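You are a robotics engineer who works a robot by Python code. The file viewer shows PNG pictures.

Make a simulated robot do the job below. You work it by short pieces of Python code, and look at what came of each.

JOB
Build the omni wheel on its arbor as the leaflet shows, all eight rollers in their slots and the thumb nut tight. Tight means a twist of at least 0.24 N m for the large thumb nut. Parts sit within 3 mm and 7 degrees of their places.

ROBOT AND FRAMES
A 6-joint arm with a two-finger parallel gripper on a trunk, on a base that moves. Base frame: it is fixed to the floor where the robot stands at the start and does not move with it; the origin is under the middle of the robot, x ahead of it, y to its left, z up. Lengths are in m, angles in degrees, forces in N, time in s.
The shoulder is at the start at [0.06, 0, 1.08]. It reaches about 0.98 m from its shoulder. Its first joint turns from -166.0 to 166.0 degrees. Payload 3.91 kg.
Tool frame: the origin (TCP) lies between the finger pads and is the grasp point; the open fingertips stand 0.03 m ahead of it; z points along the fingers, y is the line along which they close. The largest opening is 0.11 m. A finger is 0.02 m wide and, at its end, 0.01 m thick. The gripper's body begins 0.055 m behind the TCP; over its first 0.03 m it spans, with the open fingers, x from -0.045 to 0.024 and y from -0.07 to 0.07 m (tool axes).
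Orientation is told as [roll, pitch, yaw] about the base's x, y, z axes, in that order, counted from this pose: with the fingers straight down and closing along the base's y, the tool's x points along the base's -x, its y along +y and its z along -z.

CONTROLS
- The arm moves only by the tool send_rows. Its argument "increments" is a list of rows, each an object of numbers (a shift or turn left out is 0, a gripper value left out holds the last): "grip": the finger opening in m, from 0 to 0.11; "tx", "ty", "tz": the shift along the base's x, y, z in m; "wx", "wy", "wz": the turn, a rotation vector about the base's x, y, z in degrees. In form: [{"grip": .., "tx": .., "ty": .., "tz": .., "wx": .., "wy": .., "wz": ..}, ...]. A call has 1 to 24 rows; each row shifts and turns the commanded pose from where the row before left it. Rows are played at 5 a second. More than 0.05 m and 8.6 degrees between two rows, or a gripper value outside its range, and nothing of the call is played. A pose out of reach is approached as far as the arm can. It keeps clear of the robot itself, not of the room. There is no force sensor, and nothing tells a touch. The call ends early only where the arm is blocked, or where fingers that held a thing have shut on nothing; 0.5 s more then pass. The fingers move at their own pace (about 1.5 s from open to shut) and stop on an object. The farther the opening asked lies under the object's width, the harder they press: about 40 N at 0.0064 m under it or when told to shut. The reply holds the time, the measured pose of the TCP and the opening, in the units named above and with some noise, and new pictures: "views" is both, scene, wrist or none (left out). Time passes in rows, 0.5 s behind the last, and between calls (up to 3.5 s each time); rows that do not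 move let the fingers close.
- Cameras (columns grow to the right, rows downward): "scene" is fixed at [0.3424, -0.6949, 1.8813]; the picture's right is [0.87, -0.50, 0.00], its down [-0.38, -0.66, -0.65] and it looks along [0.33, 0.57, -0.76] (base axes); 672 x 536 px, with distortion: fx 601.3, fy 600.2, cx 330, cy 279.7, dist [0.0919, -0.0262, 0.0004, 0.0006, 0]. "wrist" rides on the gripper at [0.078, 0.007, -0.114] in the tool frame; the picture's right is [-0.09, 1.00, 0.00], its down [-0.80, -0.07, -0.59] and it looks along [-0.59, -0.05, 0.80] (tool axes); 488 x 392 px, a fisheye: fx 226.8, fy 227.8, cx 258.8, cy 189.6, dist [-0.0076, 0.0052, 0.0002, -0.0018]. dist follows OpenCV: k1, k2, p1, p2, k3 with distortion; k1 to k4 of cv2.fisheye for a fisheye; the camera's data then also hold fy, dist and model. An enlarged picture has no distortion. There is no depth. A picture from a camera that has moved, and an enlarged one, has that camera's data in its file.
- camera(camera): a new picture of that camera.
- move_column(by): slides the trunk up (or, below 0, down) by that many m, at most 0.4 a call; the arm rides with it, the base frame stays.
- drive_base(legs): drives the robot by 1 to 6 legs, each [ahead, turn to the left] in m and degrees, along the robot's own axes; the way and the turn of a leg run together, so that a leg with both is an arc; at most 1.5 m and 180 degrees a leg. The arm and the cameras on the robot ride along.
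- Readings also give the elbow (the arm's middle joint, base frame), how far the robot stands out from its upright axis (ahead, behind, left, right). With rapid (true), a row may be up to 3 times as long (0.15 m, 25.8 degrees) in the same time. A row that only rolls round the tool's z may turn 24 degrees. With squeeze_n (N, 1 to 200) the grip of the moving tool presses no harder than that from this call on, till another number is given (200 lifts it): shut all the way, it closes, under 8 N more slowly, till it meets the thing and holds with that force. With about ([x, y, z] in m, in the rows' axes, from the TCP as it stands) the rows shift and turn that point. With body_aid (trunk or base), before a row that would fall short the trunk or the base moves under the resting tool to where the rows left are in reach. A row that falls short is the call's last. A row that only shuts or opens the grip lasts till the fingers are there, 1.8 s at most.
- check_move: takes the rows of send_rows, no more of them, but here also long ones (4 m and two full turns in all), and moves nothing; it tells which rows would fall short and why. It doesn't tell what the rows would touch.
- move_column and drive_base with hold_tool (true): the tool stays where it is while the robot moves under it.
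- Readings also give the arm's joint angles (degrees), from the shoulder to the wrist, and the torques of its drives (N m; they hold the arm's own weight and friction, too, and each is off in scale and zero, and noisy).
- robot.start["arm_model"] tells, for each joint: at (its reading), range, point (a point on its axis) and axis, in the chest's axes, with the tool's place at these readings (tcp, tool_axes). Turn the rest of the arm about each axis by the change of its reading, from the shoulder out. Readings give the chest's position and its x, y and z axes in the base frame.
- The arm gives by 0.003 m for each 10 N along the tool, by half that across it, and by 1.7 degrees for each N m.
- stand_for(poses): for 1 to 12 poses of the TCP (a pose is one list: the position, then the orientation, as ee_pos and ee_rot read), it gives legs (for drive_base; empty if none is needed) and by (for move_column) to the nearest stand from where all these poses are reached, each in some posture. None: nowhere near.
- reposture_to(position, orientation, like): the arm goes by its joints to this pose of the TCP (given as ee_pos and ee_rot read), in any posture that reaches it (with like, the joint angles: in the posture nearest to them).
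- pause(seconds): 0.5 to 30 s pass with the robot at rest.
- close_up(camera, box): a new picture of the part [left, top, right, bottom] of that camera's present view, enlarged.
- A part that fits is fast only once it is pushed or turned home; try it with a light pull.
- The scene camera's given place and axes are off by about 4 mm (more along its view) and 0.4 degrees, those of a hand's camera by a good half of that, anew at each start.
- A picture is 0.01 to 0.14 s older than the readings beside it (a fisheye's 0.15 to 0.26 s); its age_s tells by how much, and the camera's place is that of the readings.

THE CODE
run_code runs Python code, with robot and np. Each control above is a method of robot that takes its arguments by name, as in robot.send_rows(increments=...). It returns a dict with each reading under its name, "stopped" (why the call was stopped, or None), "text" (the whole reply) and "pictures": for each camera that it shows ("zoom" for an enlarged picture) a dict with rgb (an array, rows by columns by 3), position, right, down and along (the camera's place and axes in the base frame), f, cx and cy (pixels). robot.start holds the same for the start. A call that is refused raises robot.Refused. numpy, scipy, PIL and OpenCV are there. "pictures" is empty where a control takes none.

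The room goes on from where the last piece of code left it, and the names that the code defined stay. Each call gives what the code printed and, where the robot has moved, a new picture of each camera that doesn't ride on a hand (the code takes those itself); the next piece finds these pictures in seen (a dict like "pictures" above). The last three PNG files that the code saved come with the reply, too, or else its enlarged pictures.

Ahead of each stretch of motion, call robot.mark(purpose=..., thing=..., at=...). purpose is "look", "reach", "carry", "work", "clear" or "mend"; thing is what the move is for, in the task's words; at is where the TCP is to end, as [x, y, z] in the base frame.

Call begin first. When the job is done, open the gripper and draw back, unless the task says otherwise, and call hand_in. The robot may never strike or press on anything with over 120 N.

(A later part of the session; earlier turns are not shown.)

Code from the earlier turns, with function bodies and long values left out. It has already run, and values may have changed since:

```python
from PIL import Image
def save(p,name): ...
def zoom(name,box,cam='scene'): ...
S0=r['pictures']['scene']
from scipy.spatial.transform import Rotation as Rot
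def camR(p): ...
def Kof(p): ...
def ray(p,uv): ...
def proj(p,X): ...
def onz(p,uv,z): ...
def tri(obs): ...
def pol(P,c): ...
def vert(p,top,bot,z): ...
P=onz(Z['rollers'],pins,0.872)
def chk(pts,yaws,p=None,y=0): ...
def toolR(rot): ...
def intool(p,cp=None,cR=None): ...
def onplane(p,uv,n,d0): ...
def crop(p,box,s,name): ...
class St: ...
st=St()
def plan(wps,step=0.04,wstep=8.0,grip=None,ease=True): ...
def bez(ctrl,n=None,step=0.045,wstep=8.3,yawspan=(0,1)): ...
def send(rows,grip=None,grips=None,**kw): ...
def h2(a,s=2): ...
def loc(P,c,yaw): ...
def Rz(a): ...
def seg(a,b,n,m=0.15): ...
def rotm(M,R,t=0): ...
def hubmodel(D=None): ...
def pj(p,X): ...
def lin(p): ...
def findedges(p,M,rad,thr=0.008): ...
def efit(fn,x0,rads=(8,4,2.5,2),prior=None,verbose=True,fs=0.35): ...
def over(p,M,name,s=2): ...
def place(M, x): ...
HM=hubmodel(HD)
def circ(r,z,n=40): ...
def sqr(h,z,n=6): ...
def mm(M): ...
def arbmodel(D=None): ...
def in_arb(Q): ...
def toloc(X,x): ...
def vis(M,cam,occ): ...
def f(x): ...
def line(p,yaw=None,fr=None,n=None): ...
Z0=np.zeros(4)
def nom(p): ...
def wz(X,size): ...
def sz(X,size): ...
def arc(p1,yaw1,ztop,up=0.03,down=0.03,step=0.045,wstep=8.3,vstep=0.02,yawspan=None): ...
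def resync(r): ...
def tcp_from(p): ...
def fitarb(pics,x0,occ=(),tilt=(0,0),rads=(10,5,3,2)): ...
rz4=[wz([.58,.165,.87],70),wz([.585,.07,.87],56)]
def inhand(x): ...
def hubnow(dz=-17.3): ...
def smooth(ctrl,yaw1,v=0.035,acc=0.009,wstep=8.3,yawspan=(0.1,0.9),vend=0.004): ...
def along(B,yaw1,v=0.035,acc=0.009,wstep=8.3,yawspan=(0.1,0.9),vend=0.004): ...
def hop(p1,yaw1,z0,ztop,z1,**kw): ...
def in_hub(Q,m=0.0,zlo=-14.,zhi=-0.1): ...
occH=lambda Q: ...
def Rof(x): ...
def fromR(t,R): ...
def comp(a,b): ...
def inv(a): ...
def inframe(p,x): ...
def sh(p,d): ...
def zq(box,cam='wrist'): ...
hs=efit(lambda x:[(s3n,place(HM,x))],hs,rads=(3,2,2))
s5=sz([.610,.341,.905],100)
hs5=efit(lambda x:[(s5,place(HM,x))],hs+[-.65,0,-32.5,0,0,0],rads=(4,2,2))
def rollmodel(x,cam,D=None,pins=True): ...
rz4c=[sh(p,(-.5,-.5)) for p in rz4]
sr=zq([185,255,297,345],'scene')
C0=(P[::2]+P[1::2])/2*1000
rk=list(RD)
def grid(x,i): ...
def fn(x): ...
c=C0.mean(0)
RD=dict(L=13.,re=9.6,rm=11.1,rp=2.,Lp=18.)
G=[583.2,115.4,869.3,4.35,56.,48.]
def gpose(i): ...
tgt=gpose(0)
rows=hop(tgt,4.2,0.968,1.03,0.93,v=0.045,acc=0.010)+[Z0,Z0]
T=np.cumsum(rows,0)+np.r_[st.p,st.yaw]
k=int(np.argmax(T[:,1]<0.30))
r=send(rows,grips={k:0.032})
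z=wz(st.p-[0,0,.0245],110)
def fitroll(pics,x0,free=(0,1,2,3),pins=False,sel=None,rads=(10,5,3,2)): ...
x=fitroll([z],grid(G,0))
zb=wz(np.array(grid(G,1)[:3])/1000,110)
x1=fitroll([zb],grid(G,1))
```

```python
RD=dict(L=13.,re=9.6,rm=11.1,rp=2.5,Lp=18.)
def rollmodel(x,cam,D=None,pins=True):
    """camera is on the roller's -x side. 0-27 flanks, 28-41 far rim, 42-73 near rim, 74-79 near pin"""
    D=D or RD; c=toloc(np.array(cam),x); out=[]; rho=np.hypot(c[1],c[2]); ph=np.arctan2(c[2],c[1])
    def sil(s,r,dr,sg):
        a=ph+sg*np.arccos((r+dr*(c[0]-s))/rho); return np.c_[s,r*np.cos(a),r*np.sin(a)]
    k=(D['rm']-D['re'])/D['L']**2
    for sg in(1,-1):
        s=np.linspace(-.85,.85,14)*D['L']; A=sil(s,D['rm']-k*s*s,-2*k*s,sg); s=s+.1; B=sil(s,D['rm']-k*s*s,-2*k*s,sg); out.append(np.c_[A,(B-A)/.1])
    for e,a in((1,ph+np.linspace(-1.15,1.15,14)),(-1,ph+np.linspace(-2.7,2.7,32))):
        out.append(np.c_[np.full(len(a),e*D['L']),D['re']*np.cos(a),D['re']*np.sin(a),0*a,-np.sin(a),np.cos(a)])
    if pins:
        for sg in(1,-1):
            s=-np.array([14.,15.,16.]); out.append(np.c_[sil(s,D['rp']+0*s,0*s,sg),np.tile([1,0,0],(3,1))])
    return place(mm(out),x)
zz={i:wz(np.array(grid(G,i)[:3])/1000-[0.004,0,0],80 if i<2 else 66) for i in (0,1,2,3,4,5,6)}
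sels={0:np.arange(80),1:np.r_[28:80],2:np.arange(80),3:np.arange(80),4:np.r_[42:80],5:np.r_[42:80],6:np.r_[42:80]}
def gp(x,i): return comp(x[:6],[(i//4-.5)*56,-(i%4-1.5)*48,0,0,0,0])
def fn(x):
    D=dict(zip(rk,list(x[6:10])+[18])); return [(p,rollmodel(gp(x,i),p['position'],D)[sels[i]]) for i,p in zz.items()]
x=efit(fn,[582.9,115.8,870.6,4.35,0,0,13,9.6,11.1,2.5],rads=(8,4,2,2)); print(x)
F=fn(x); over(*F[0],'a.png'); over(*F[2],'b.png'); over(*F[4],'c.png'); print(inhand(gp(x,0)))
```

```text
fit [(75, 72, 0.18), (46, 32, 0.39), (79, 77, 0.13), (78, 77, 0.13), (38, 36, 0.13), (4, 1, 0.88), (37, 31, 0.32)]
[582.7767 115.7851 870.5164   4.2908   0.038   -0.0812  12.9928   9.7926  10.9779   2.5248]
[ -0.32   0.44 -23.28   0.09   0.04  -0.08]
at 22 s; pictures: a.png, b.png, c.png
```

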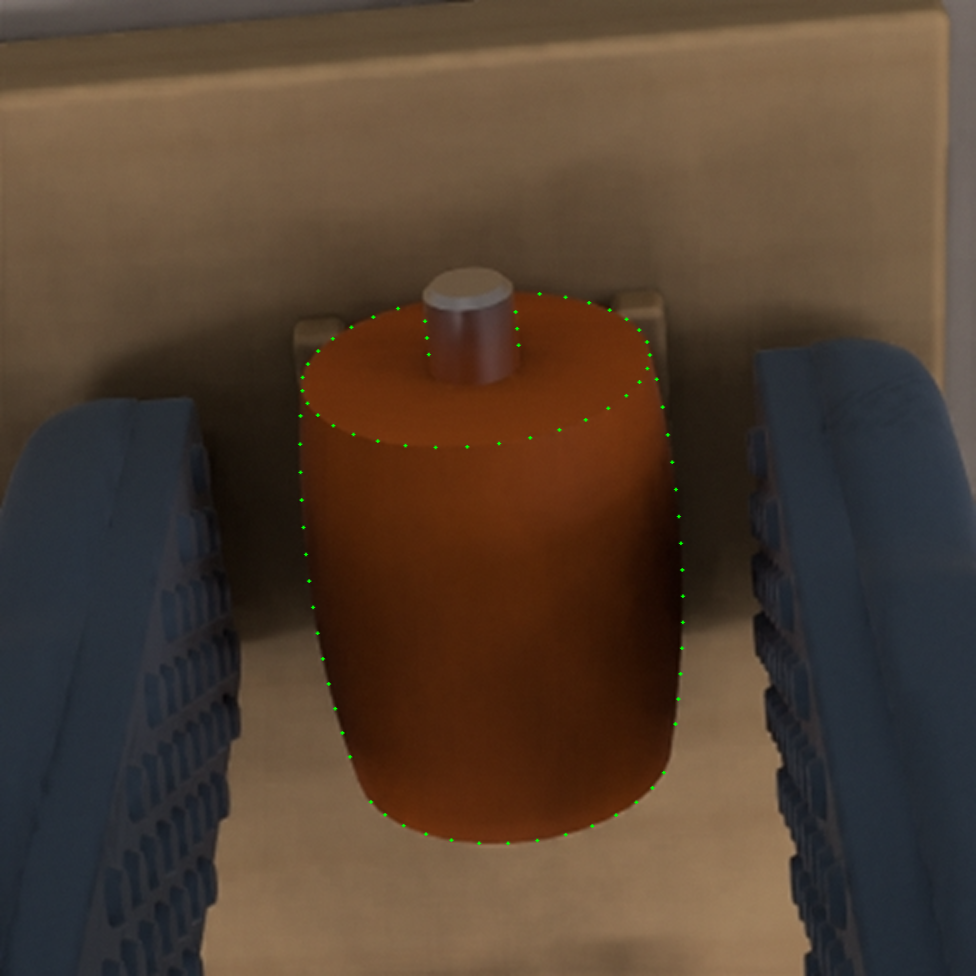

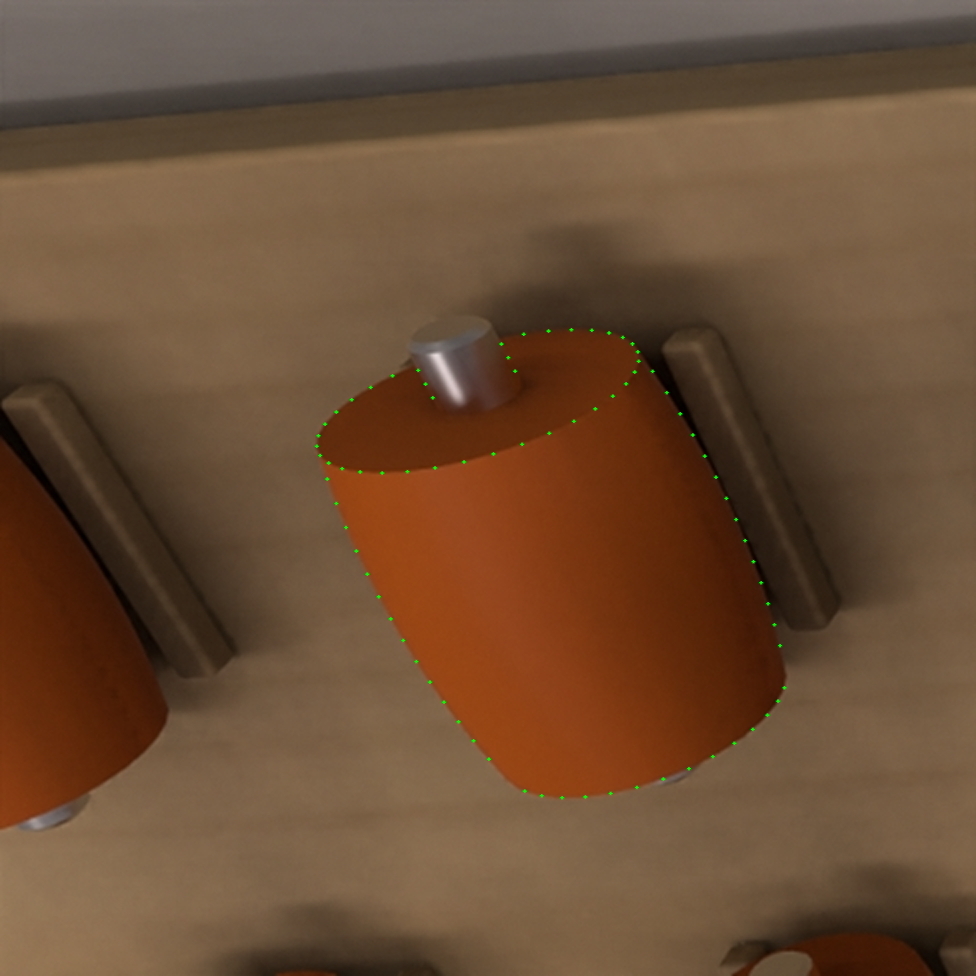

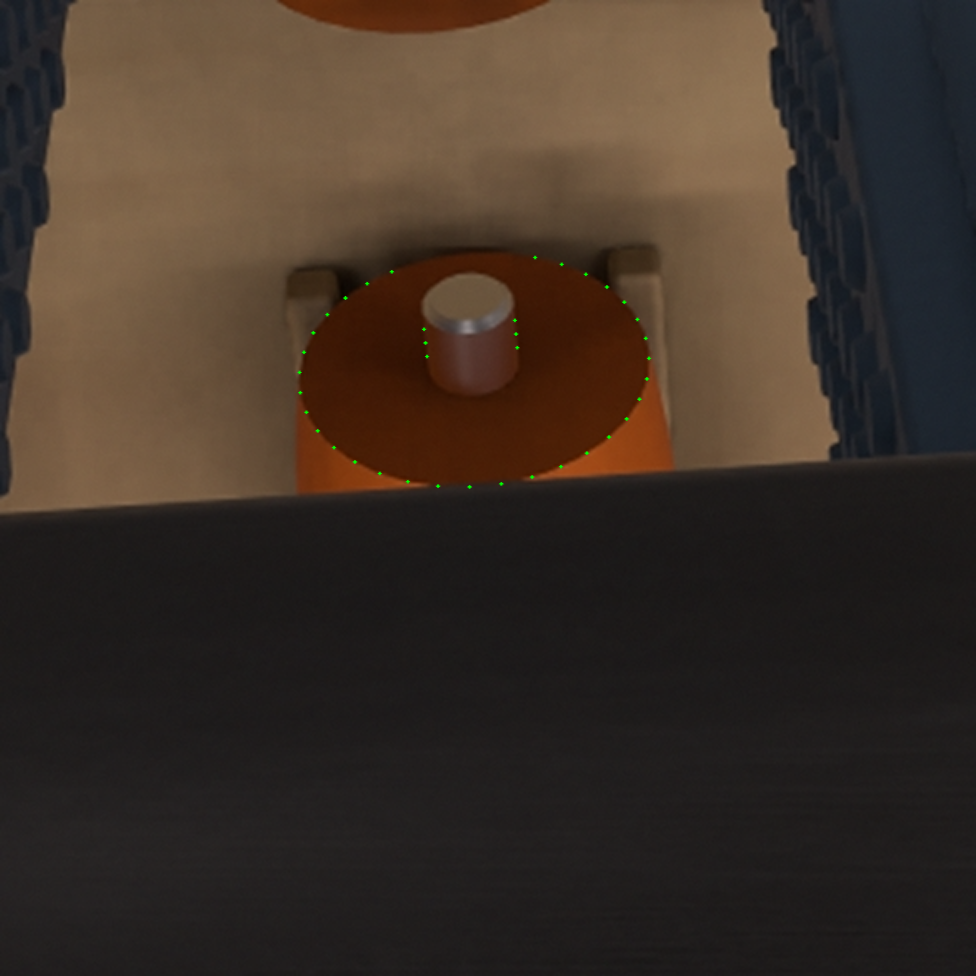

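```python
RD=dict(L=13.,re=9.8,rm=11.0,rp=2.5,Lp=18.); G=[582.78,115.79,870.5,4.29,56.,48.]
HUB=np.array([610.85,338.15,904.4,4.4,0,0])
def clearance(rows,skip=0.004):
    T=(np.cumsum(np.r_[[Z0],rows],0)[:,:3]+st.p); T=np.vstack([np.linspace(a,b,10) for a,b in zip(T[:-1],T[1:])])
    m=(np.linalg.norm(T[:,:2]-T[0,:2],axis=1)>skip)&(np.linalg.norm(T[:,:2]-T[-1,:2],axis=1)>skip); T=T[m]*1000
    d=np.linalg.norm(T[:,:2]-HUB[:2],axis=1); b=T[:,2]-35
    c=np.minimum.reduce([np.hypot(np.maximum(d-38,0),np.maximum(b-945,0)),np.hypot(np.maximum(d-100,0),np.maximum(b-913,0)),b-882])
    return c.min()
def autohop(tgt,yaw,up,down,need=12,**kw):
    for zt in np.arange(0.95,1.10,0.005):
        rows=hop(tgt,yaw,st.p[2]+up,max(zt,st.p[2]+up+.005,tgt[2]+down+.005),tgt[2]+down,**kw)
        if clearance(rows)>=need: return rows
    raise Exception('no path')
def slotpose(th,H=None): 
    H=HUB if H is None else H
    return comp(H,[60*np.cos(np.radians(th)),60*np.sin(np.radians(th)),0,((th-90+90+1)%180-90-1),0,0])
SELH=np.r_[0:3,11:17,25:80]
def rollnow(prev=None,show=None):
    X=st.p-[0,0,.0235]; z=wz(X,80)
    x0=comp(np.r_[st.p*1000,st.yaw,0,0],prev if prev is not None else [0,-.1,-23.4,0.1,0,0])
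    def full(x): return comp(x0,[x[0],x[1],x[2],x[3],0,x[4]])
    x=full(efit(lambda x:[(z,rollmodel(full(x),z['position'])[SELH])],np.zeros(5),rads=(8,4,2,2)))
    if show: over(z,rollmodel(x,z['position'])[SELH],show)
    return x,comp(inv(np.r_[st.p*1000,st.yaw,0,0]),x)
robot.mark(purpose='reach',thing='roller 1',at=list(st.p))
r=send([np.array([-.00033,.0005,0,0]),Z0],grips={1:0.0})
x,ih=rollnow(show='a.png'); print('in hand',ih)
def tohover(n,th,ih):
    s=slotpose(th); yaw=s[3]-ih[3]; tgt=(s[:3]+[0,0,13.5]-Rz(yaw)@ih[:3])/1000
    robot.mark(purpose='carry',thing='roller %d'%n,at=list(tgt-[0,0,.0165]))
    rows=autohop(tgt,yaw,0.015,0.012,v=0.035,acc=0.008)+[Z0,Z0,Z0]; print(len(rows),(np.cumsum(rows,0)[:,2]+st.p[2]).max())
    return send(rows)
assert abs(r['finger_gap']-0.0215)<0.002
r=tohover(1,270,ih)
p=robot.camera(camera='wrist')['pictures']['wrist']; Image.fromarray(p['rgb']).resize((976,784),Image.LANCZOS).save('w.png')
x,ih=rollnow(ih,'b.png'); print('in hand',ih)
```

```text
t 23.0 cmd [0.5495 0.1856 0.8938] 4.2 | err mm [ 0.2 -2.5 -0.4] rot [0.3, 0.1, 4.3] gap 0.0205 stop None
  fit [(60, 57, 0.13)]
in hand [ -0.4887   0.5864 -23.411    0.0794   0.0001  -0.0432]
13 0.973271700618217
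t 25.7 cmd [0.616  0.2778 0.9413] 4.32 | err mm [-0.1 -0.4 -1. ] rot [0.3, 0.1, 4.3] gap 0.0204 stop None
  fit [(63, 58, 0.14)]
in hand [ -0.4087  -0.1127 -23.477    0.0613   0.0001  -0.0693]
at 26 s; pictures: scene, a.png, w.png, b.png
```

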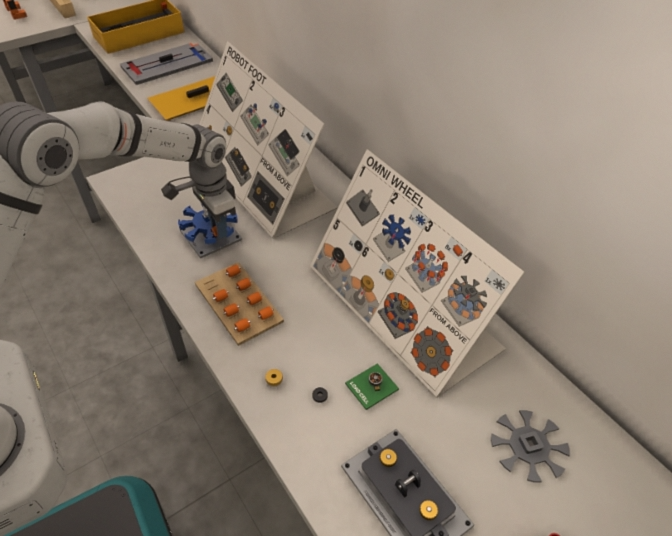

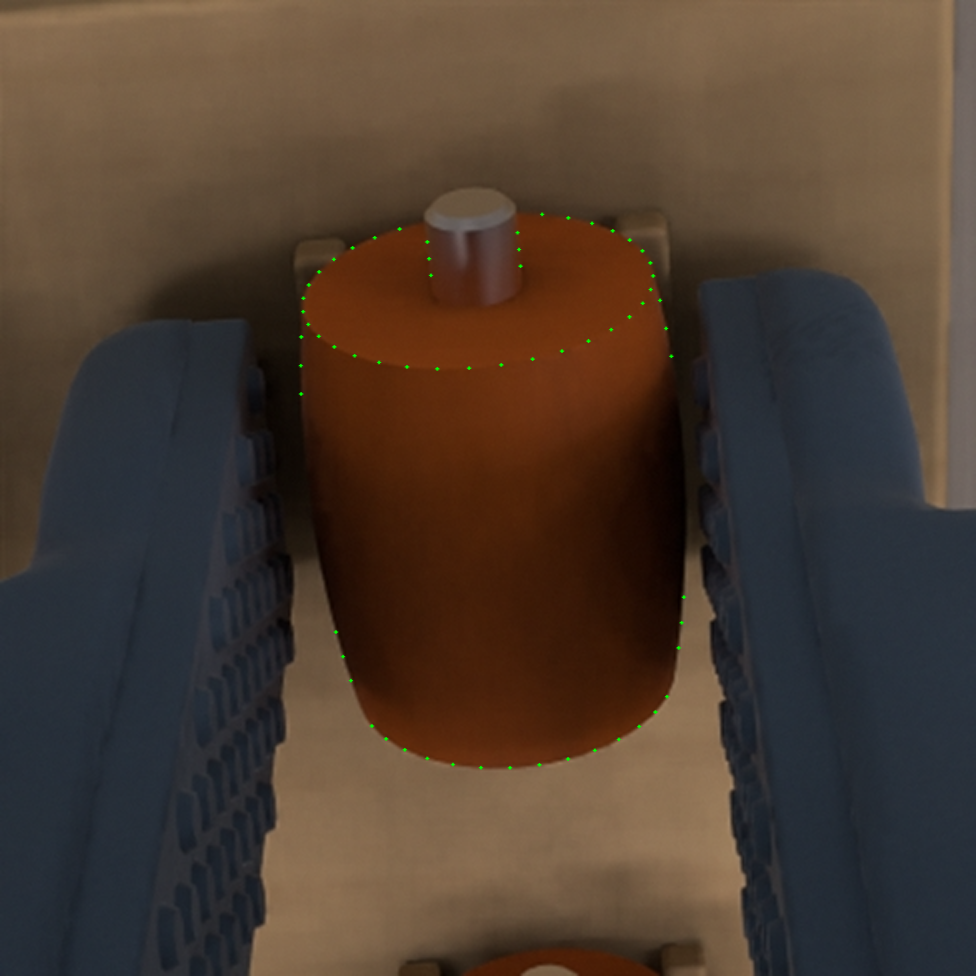

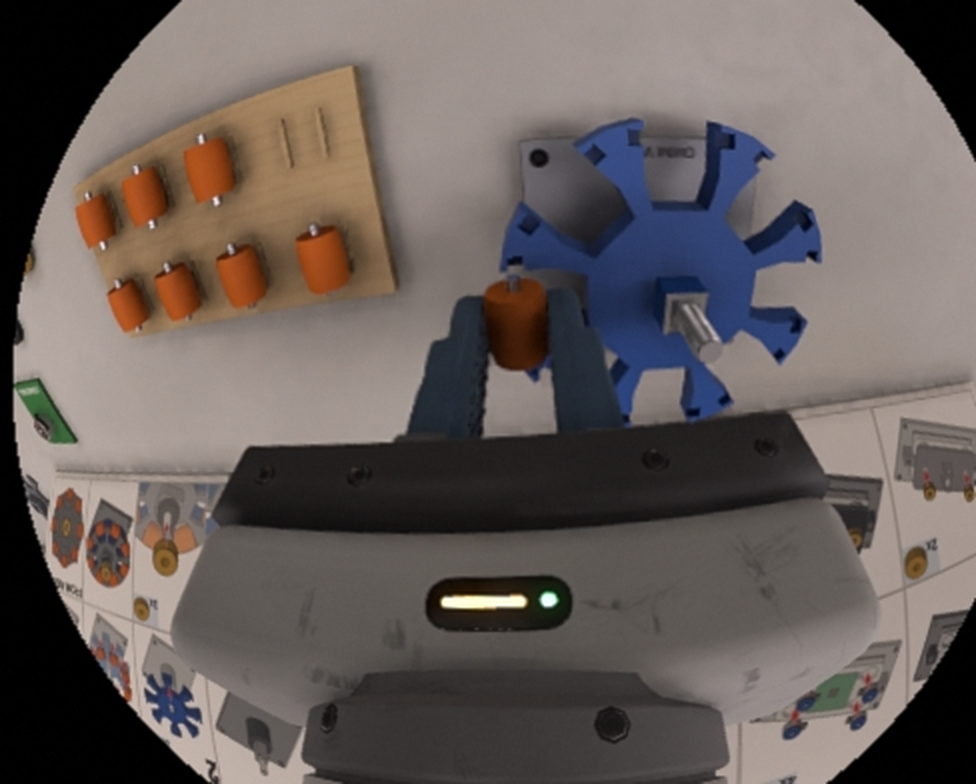

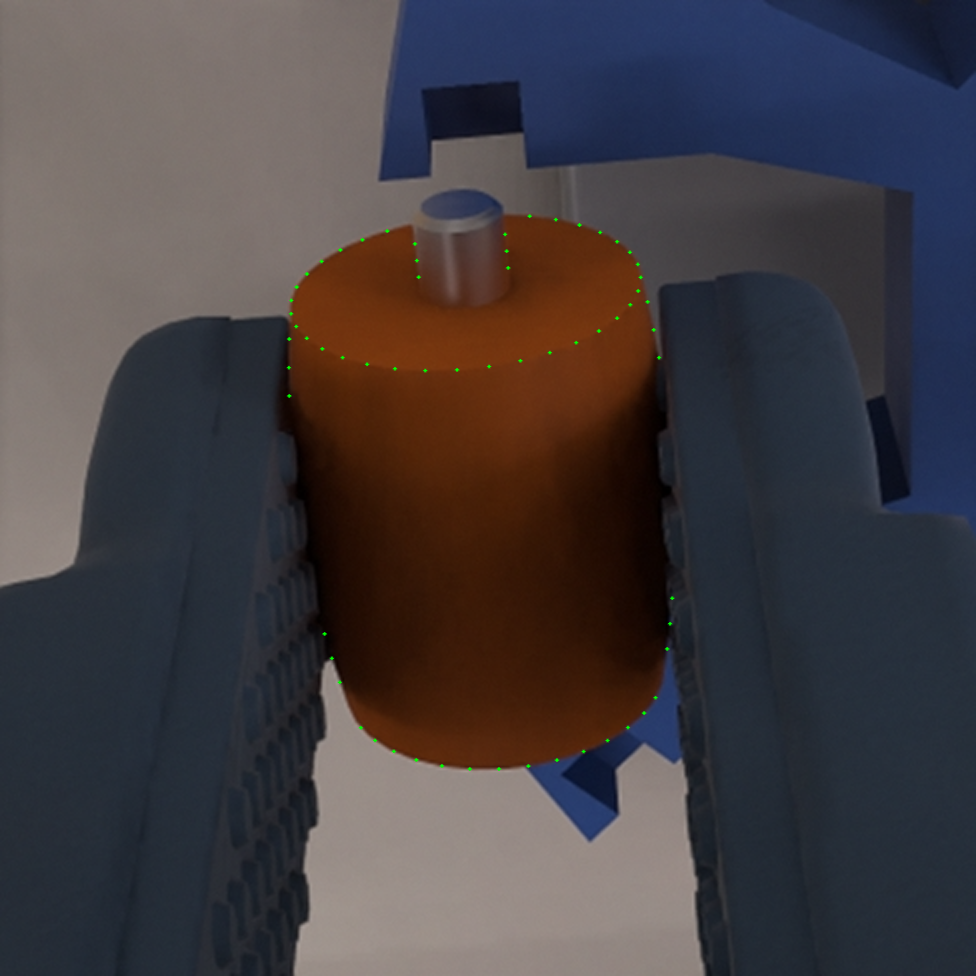

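```python
def in_hand_vol(Q):  # frame: TCP, yaw; z up
    x,y,z=Q[...,0],abs(Q[...,1]),Q[...,2]; g=st.r['finger_gap']*500
    return ((abs(x)<11.5)&(y>g-1)&(y<g+np.where(z<-13,11.5,18))&(z>-31))|((abs(x)<19)&(np.hypot(y,z+23.5)<12))|((z>54)&(x>-26))
placed=[]
def in_rollers(Q):
    o=np.zeros(Q.shape[:-1],bool)
    for th in placed:
        L=Q@Rz(th); d=np.hypot(L[...,0]-60,L[...,2]+3); o|=((d<11.6)&(abs(L[...,1])<14.5))|((d<3.4)&(abs(L[...,1])<19.8))
    return o
in_post=lambda Q:((np.maximum(abs(Q[...,0]),abs(Q[...,1]))<9)&(Q[...,2]<17))|((np.hypot(Q[...,0],Q[...,1])<6)&(Q[...,2]<41))
def tool6(): return np.r_[st.p*1000,st.yaw,0,0]
def hubfix(show=None):
    c=HUB[:3]/1000; Rw=Rz(st.yaw)
    pics=[wz(c+Rw@np.array(o)/1000,s) for o,s in [((-5,0,0),175),((-38,-30,0),95),((-38,30,0),95)]]+[wz(np.r_[st.p[:2],c[2]]+Rw@[-.008,0,0],90)]
    v=vis(place(HM,HUB),pics[0]['position'],[(in_hand_vol,tool6()),(in_rollers,HUB),(in_post,HUB)])
    x=efit(lambda x:[(pics[0],place(HM,x)[v])],HUB,rads=(7,4,2),verbose=False)
    x=efit(lambda x:[(p,place(HM,x)[v]) for p in pics],x,rads=(3,2,2))
    if show: over(pics[0],place(HM,x)[v],show)
    return x
H=hubfix('a.png'); print(H)
s=slotpose(270,H); print('roller in slot frame',comp(inv(s),x))
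```

```text
fit [(246, 245, 0.09), (88, 84, 0.1), (100, 100, 0.08), (34, 32, 0.1)]
[611.2713 338.24   903.5862   4.3119  -0.0293  -0.0211]
roller in slot frame [-0.2499 -0.7647 14.2152  0.07    0.0309 -0.0505]
at 26 s; pictures: a.png
```

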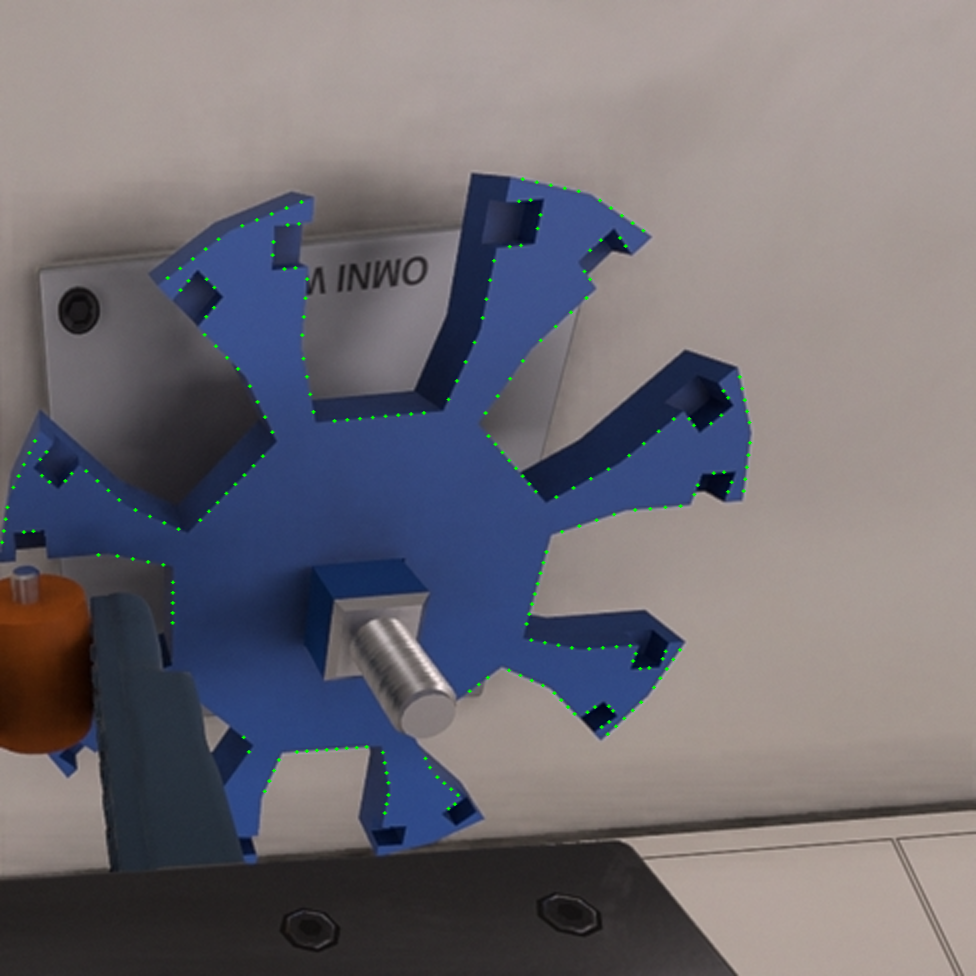

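```python
def seat(x,s,depth=3.0):
    d=(s[:3]-x[:3])/1000; dz=d[2]-depth/1000; dy=s[3]-x[3]
    f=np.array([2,3.5,4,3.3,2.2,1.4,.8]); f/=f.sum()
    rows=[np.array([0,0,dz*k,0]) for k in f]; rows[0]+=np.r_[d[:2],0,dy]*.7; rows[1]+=np.r_[d[:2],0,dy]*.3
    return send(rows+[Z0,Z0])
HUB=np.r_[H[:4],0,0]
r=seat(x,s)
x,ih=rollnow(ih,'b.png'); H=hubfix('a.png'); print(H,ih); print('roller in slot frame',comp(inv(slotpose(270,H)),x)); print(r['joint torques'])
```

```text
t 27.6 cmd [0.6162 0.2786 0.9241] 4.25 | err mm [ 0.3  0.8 -0.3] rot [0.3, 0.1, 4.3] gap 0.0204 stop None
  fit [(53, 49, 0.2)]
  fit [(229, 229, 0.09), (79, 78, 0.12), (98, 98, 0.09), (35, 35, 0.15)]
[611.4983 338.429  903.5475   4.3217  -0.0263  -0.0234] [ -0.4239  -0.0932 -23.4428   0.0892   0.0002  -0.1488]
roller in slot frame [-0.2672 -0.15   -2.9242  0.0181  0.028  -0.1275]
[-0.7, -25.5, -0.42, -8.11, 0.01, -0.04, 0.07]
at 28 s; pictures: scene, b.png, a.png
```

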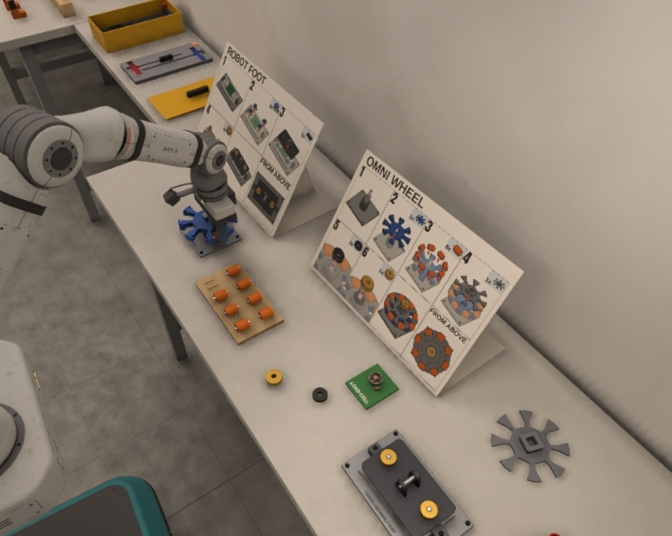

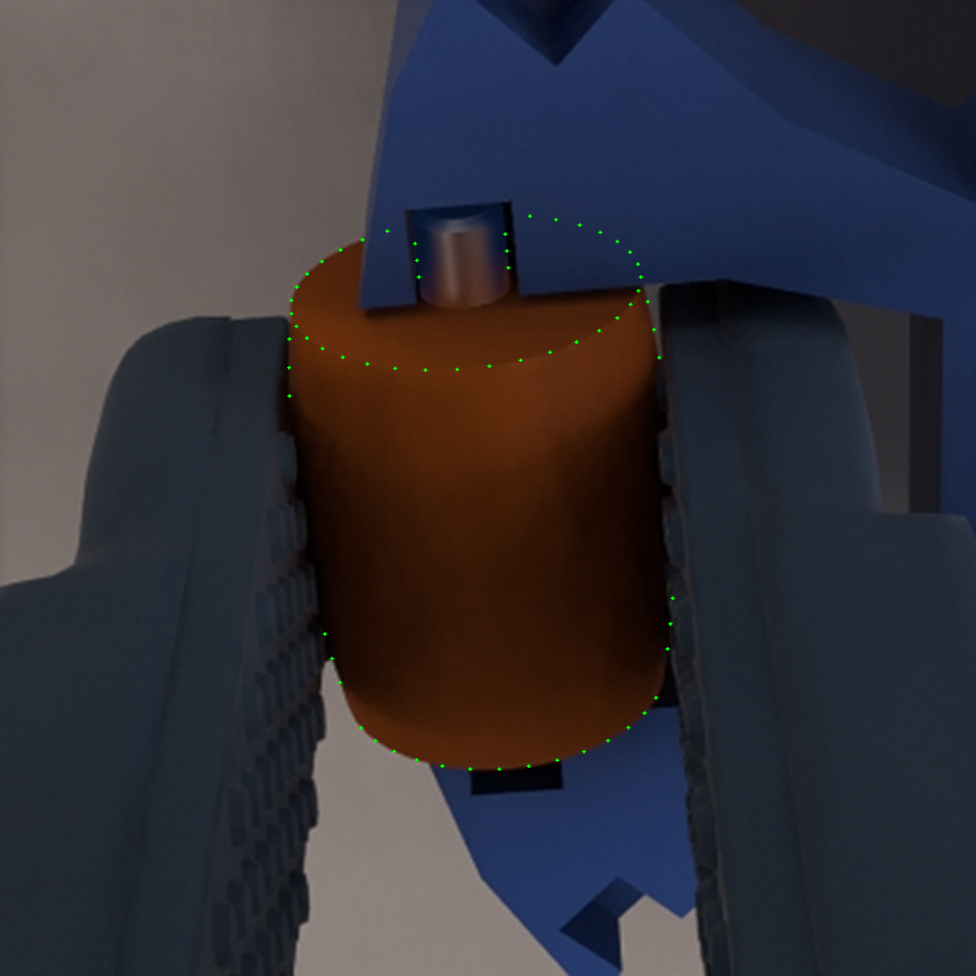

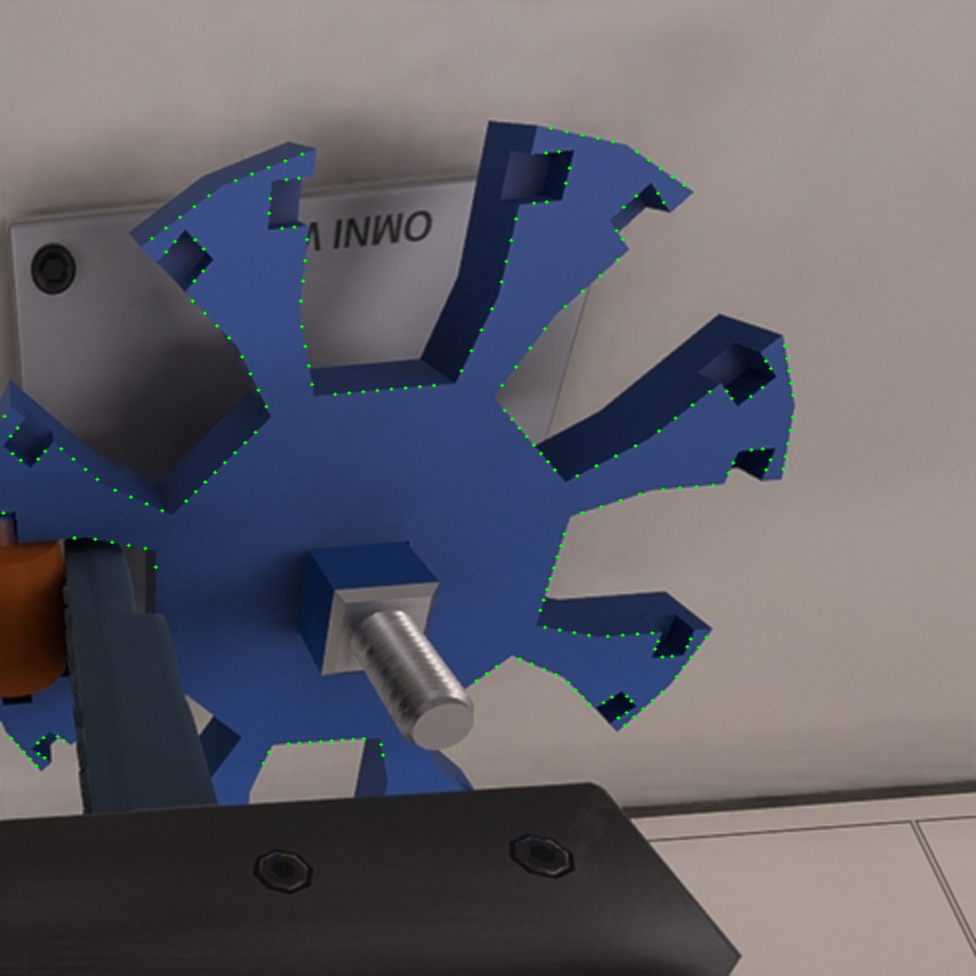

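```python
def gpose(i): 
    g=grid(G,i); return np.array([g[0],g[1]+.1,g[2]+23.4])/1000
def release(n,th):
    robot.mark(purpose='clear',thing='roller %d'%n,at=list(st.p+[0,0,.025]))
    r=robot.send_rows(increments=[dict(grip=0.027)]); st.r=r; print('released',r['t'],r['finger_gap'],r['stopped']); placed.append(th)
    assert r['finger_gap']>0.025
def fetch(n,i):
    tgt=gpose(i); robot.mark(purpose='reach',thing='roller %d'%n,at=list(tgt))
    rows=autohop(tgt,4.2,0.024,0.028,v=0.042,acc=0.009); T=np.cumsum(rows,0); k=int(np.argmax(T[:,2]>0.028))+1
    r=send(rows+[Z0,Z0,Z0,Z0,Z0],grips={k:0.032,len(rows)+2:0.0})
    assert not r['stopped'] and abs(r['finger_gap']-0.021)<0.0015
    x,ih=rollnow(); print('in hand',ih); return ih
def hover(n,th,ih):
    global HUB
    r=tohover(n,th,ih); assert not r['stopped']
    x,ih=rollnow(ih,'b.png'); H=hubfix('a.png'); s=slotpose(th,H); print('hub',H,'\nin hand',ih); rel=comp(inv(s),x); print('roller in slot frame',rel)
    HUB=np.r_[H[:4],0,0]
    return x,s,ih,rel
def check(th,ih):
    x,ih=rollnow(ih,'b.png'); H=hubfix('a.png'); rel=comp(inv(slotpose(th,H)),x); print('hub',H,'\nSEATED roller in slot frame',rel); return rel
release(1,270); ih=fetch(2,4); x,s,ih,rel=hover(2,90,ih)
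```

```text
released 28.4 0.0274 None
t 31.7 cmd [0.6053 0.1898 0.8939] 4.2 | err mm [ 1.2  0.  -0.8] rot [0.3, 0.1, 4.3] gap 0.0205 stop None
  fit [(62, 59, 0.13)]
in hand [ -1.0728  -0.1037 -23.2203   0.1111   0.0001  -0.0319]
17 1.024527792147449
t 35.2 cmd [0.6078 0.3983 0.9403] 4.2 | err mm [ 0.1  0.9 -1.3] rot [0.3, 0.1, 4.3] gap 0.0205 stop None
  fit [(56, 49, 0.1)]
  fit [(232, 222, 0.1), (107, 105, 0.09), (86, 86, 0.07), (37, 37, 0.07)]
hub [611.6792 337.8818 904.2241   4.269   -0.0002  -0.0706] 
in hand [ -0.9944  -0.1076 -23.327    0.1302   0.0001  -0.0757]
roller in slot frame [-0.3309  0.3823 12.7615  0.062   0.0055 -0.0054]
at 35 s; pictures: scene, b.png, a.png
```

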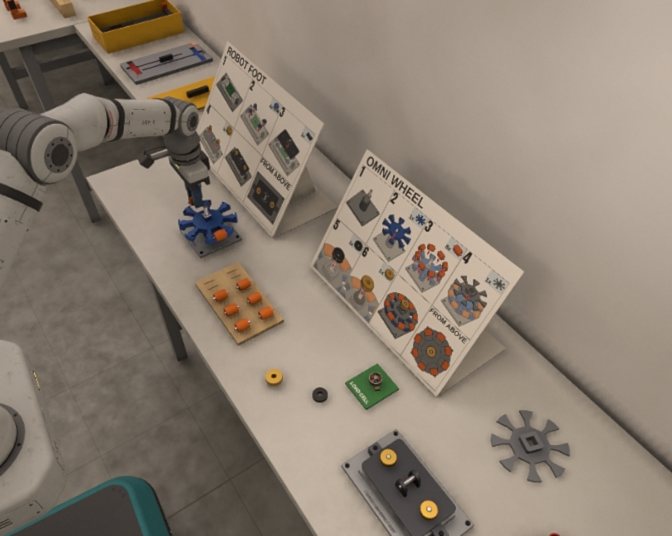

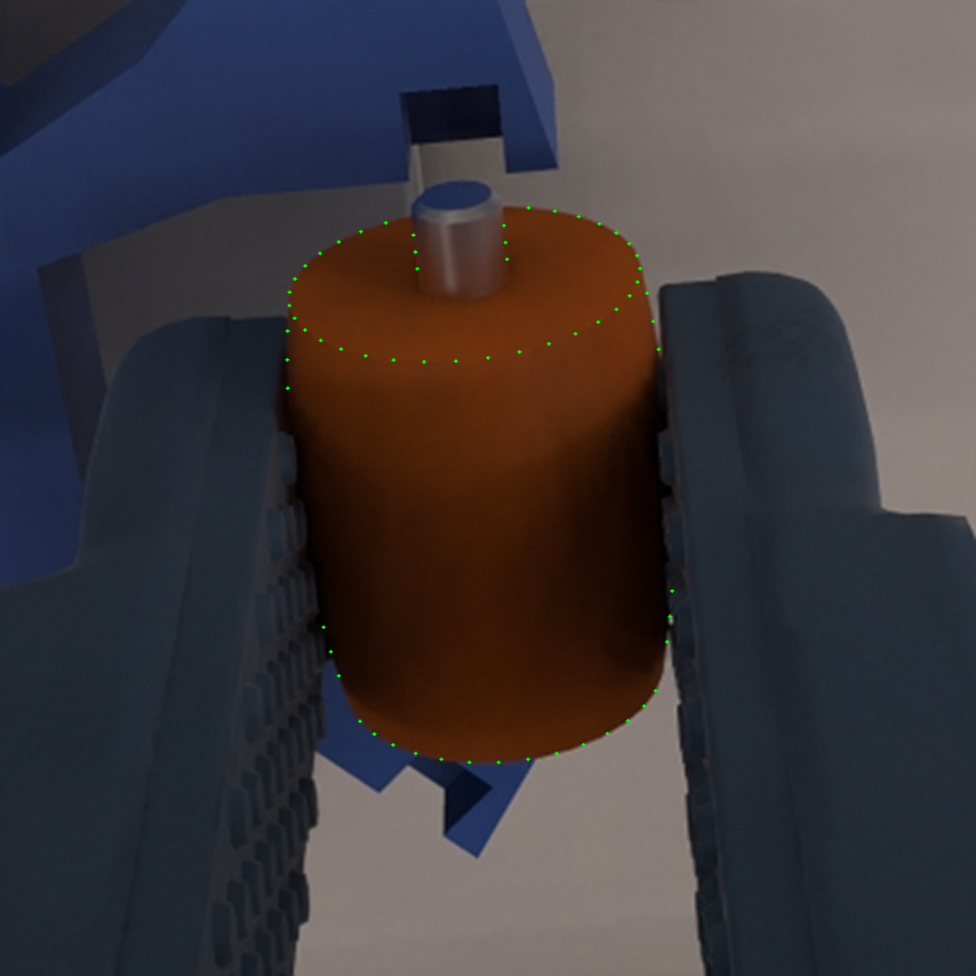

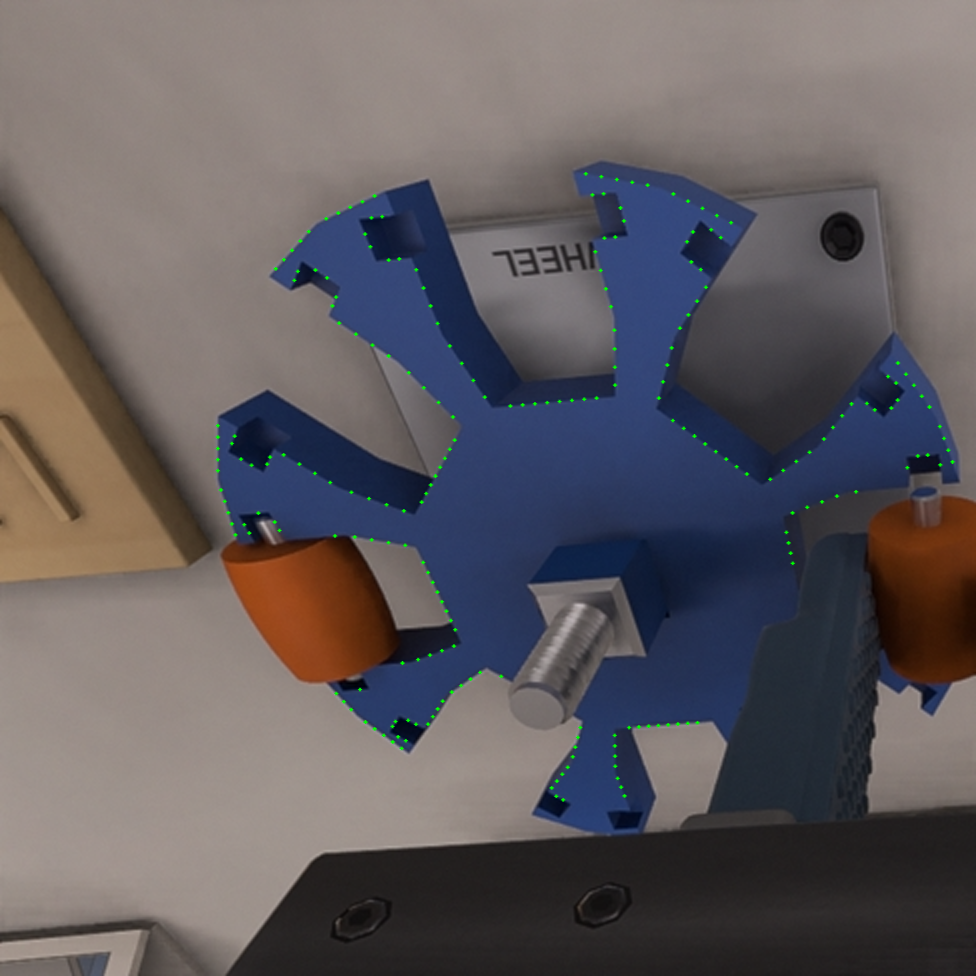

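```python
def finish(n,th,x,s,ih):
    r=seat(x,s); assert not r['stopped']
    rel=check(th,ih); assert rel[2]<-2.2 and abs(rel[1])<0.6 and abs(rel[0])<1.2 and abs(rel[5])<2
    release(n,th)
finish(2,90,x,s,ih)
HUB=np.array([611.4,338.1,904.0,4.3,0,0])
print(slotpose(315),slotpose(135))
ih=fetch(3,1); x,s,ih,rel=hover(3,315,ih)
```

```text
t 37.1 cmd [0.6082 0.3979 0.9245] 4.14 | err mm [ 1.5  2.  -1.3] rot [0.3, 0.1, 4.3] gap 0.0205 stop None
  fit [(54, 49, 0.15)]
  fit [(218, 212, 0.1), (105, 103, 0.1), (77, 76, 0.16), (39, 39, 0.15)]
hub [611.0802 337.5866 903.6913   3.8465   0.0232  -0.0841] 
SEATED roller in slot frame [ 0.1356  0.2493 -2.3942  0.3777 -0.0163 -0.0852]
released 37.7 0.0273 None
[656.8881 298.9741 904.      49.3      0.       0.    ] [565.9119 377.2259 904.      49.3      0.       0.    ]
t 42.2 cmd [0.5531 0.1377 0.8939] 4.2 | err mm [ 1.4  0.9 -0.8] rot [0.2, 0.2, 4.3] gap 0.0203 stop None
  fit [(59, 53, 0.13)]
in hand [ -0.8401  -0.111  -23.1239   0.0513   0.0002  -0.1245]
15 0.9803112688209071
t 45.3 cmd [0.6574 0.2997 0.9406] 49.25 | err mm [1.1 1.  0.6] rot [0.3, 0.2, 49.1] gap 0.0203 stop None
  fit [(62, 56, 0.12)]
  fit [(232, 232, 0.08), (78, 78, 0.09), (100, 100, 0.08), (30, 30, 0.11)]
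hub [610.0011 338.0192 902.654    4.0139   0.0456  -0.2371] 
in hand [ -0.8108  -0.1047 -23.1667   0.1084   0.0002  -0.1229]
roller in slot frame [ 1.356  -1.0341 14.64    0.343   0.1498  0.067 ]
at 45 s; pictures: scene, b.png, a.png
```

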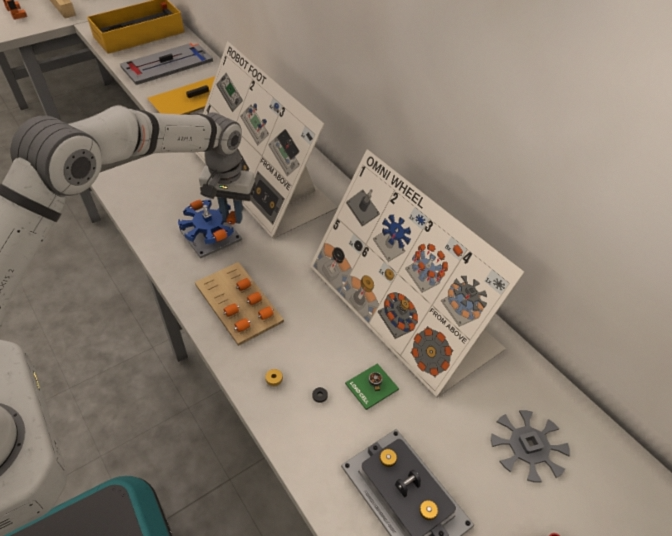

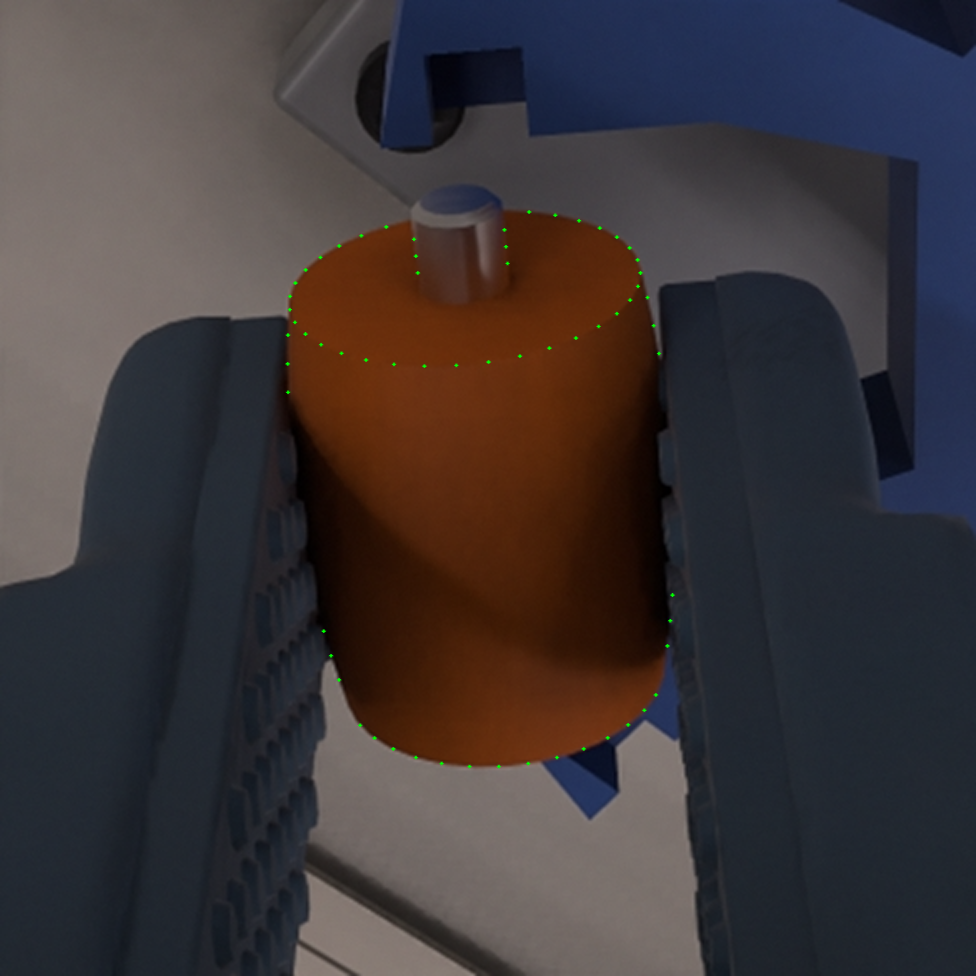

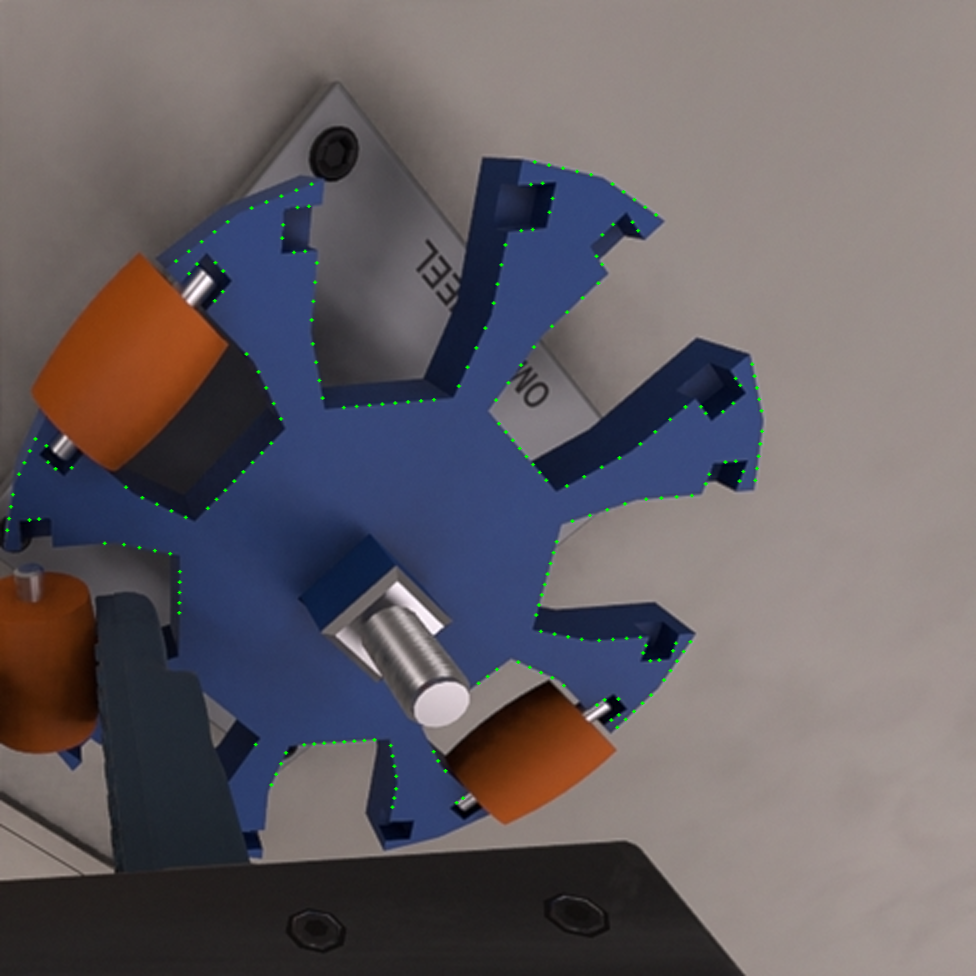

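```python
robot.pause(seconds=0.5)
x,ih=rollnow(ih); H=hubfix(); s=slotpose(315,H); print('hub',H,'\nin hand',ih); rel=comp(inv(s),x); print('roller in slot frame',rel)
save(sz([.61,.34,.905],100),'c.png')
```

```text
fit [(60, 56, 0.11)]
  fit [(242, 241, 0.1), (85, 83, 0.08), (100, 99, 0.08), (38, 37, 0.09)]
hub [610.0396 338.0539 902.5586   4.0343   0.0503  -0.2443] 
in hand [ -0.8056  -0.1064 -23.1761   0.0926   0.0002  -0.1285]
roller in slot frame [ 1.2905 -1.0308 14.7235  0.3068  0.1522  0.0696]
at 46 s; pictures: scene, c.png
```

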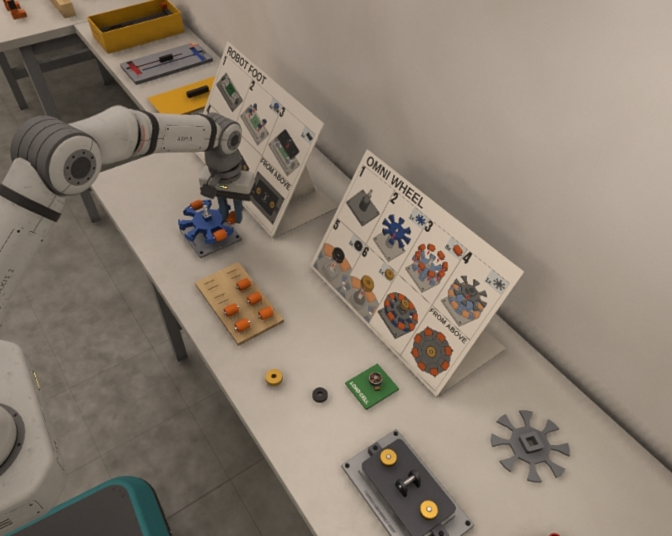

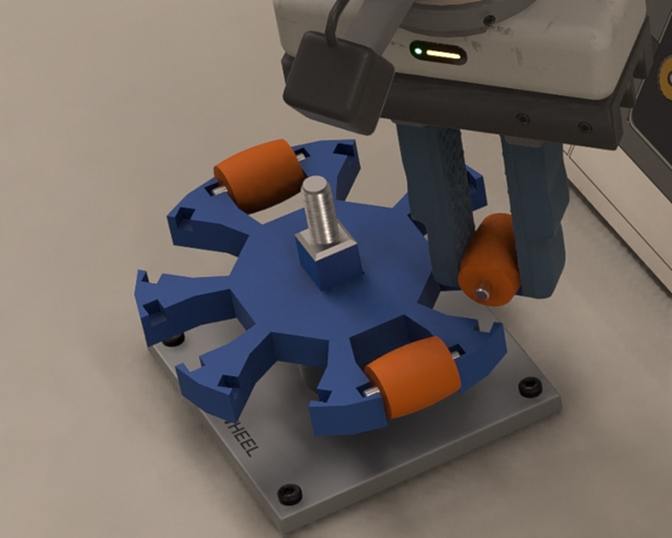

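```python
def down(x,s,h,f):
    d=(s[:3]-x[:3])/1000; dz=d[2]+h/1000; dy=s[3]-x[3]
    f=np.array(f,float); f/=f.sum()
    rows=[np.array([0,0,dz*k,0]) for k in f]; rows[0]+=np.r_[d[:2],0,dy]*.75; rows[1]+=np.r_[d[:2],0,dy]*.25
    r=send(rows+[Z0,Z0]); assert not r['stopped']; return r
def finish(n,th,x,s,ih):
    down(x,s,4.0,[1.2,2.2,3,2.5,1.2])
    x,ih=rollnow(ih); H=hubfix(); s=slotpose(th,H); rel=comp(inv(s),x); print('hub',H,'\nMID',rel); assert abs(rel[2]-4)<1.5 and abs(rel[5])<2 and abs(rel[0])<1.3
    down(x,s,-2.9,[.6,1.4,2,1.8,1])
    rel=check(th,ih); assert rel[2]<-2.2 and abs(rel[1])<0.6 and abs(rel[0])<1.2 and abs(rel[5])<2
    release(n,th)
finish(3,315,x,s,ih)
HUB=np.array([610.8,338.0,903.4,4.0,0,0])
ih=fetch(4,5); x,s,ih,rel=hover(4,135,ih)
```

```text
t 47.3 cmd [0.6558 0.2994 0.9299] 48.94 | err mm [0.6 2.1 0. ] rot [0.3, 0.3, 49.1] gap 0.0203 stop None
  fit [(54, 51, 0.12)]
  fit [(222, 221, 0.09), (72, 72, 0.1), (98, 98, 0.09), (27, 27, 0.16)]
hub [610.8862 337.9054 902.9715   3.7332   0.0299  -0.2312] 
MID [-0.1108  0.734   3.5823  0.318   0.1554 -0.0738]
t 48.8 cmd [0.6564 0.299  0.9234] 48.62 | err mm [ 1.4  1.5 -1. ] rot [0.3, 0.3, 48.6] gap 0.0203 stop None
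  fit [(51, 48, 0.13)]
  fit [(220, 215, 0.09), (70, 68, 0.13), (97, 96, 0.11), (31, 28, 0.18)]
hub [610.2722 337.3944 903.754    4.4288   0.8656   1.5739] 
SEATED roller in slot frame [ 0.0163 -0.1797 -1.5522 -0.6309 -1.7608 -0.5578]
Traceback (most recent call last):
  File "code40", line 12, in <module>
    finish(3,315,x,s,ih)
    ~~~~~~^^^^^^^^^^^^^^
  File "code40", line 10, in finish
    rel=check(th,ih); assert rel[2]<-2.2 and abs(rel[1])<0.6 and abs(rel[0])<1.2 and abs(rel[5])<2
                             ^^^^^^^^^^^^^^^^^^^^^^^^^^^^^^^^^^^^^^^^^^^^^^^^^^^^^^^^^^^^^^^^^^^^^
AssertionError
at 49 s; pictures: scene, b.png, a.png
```

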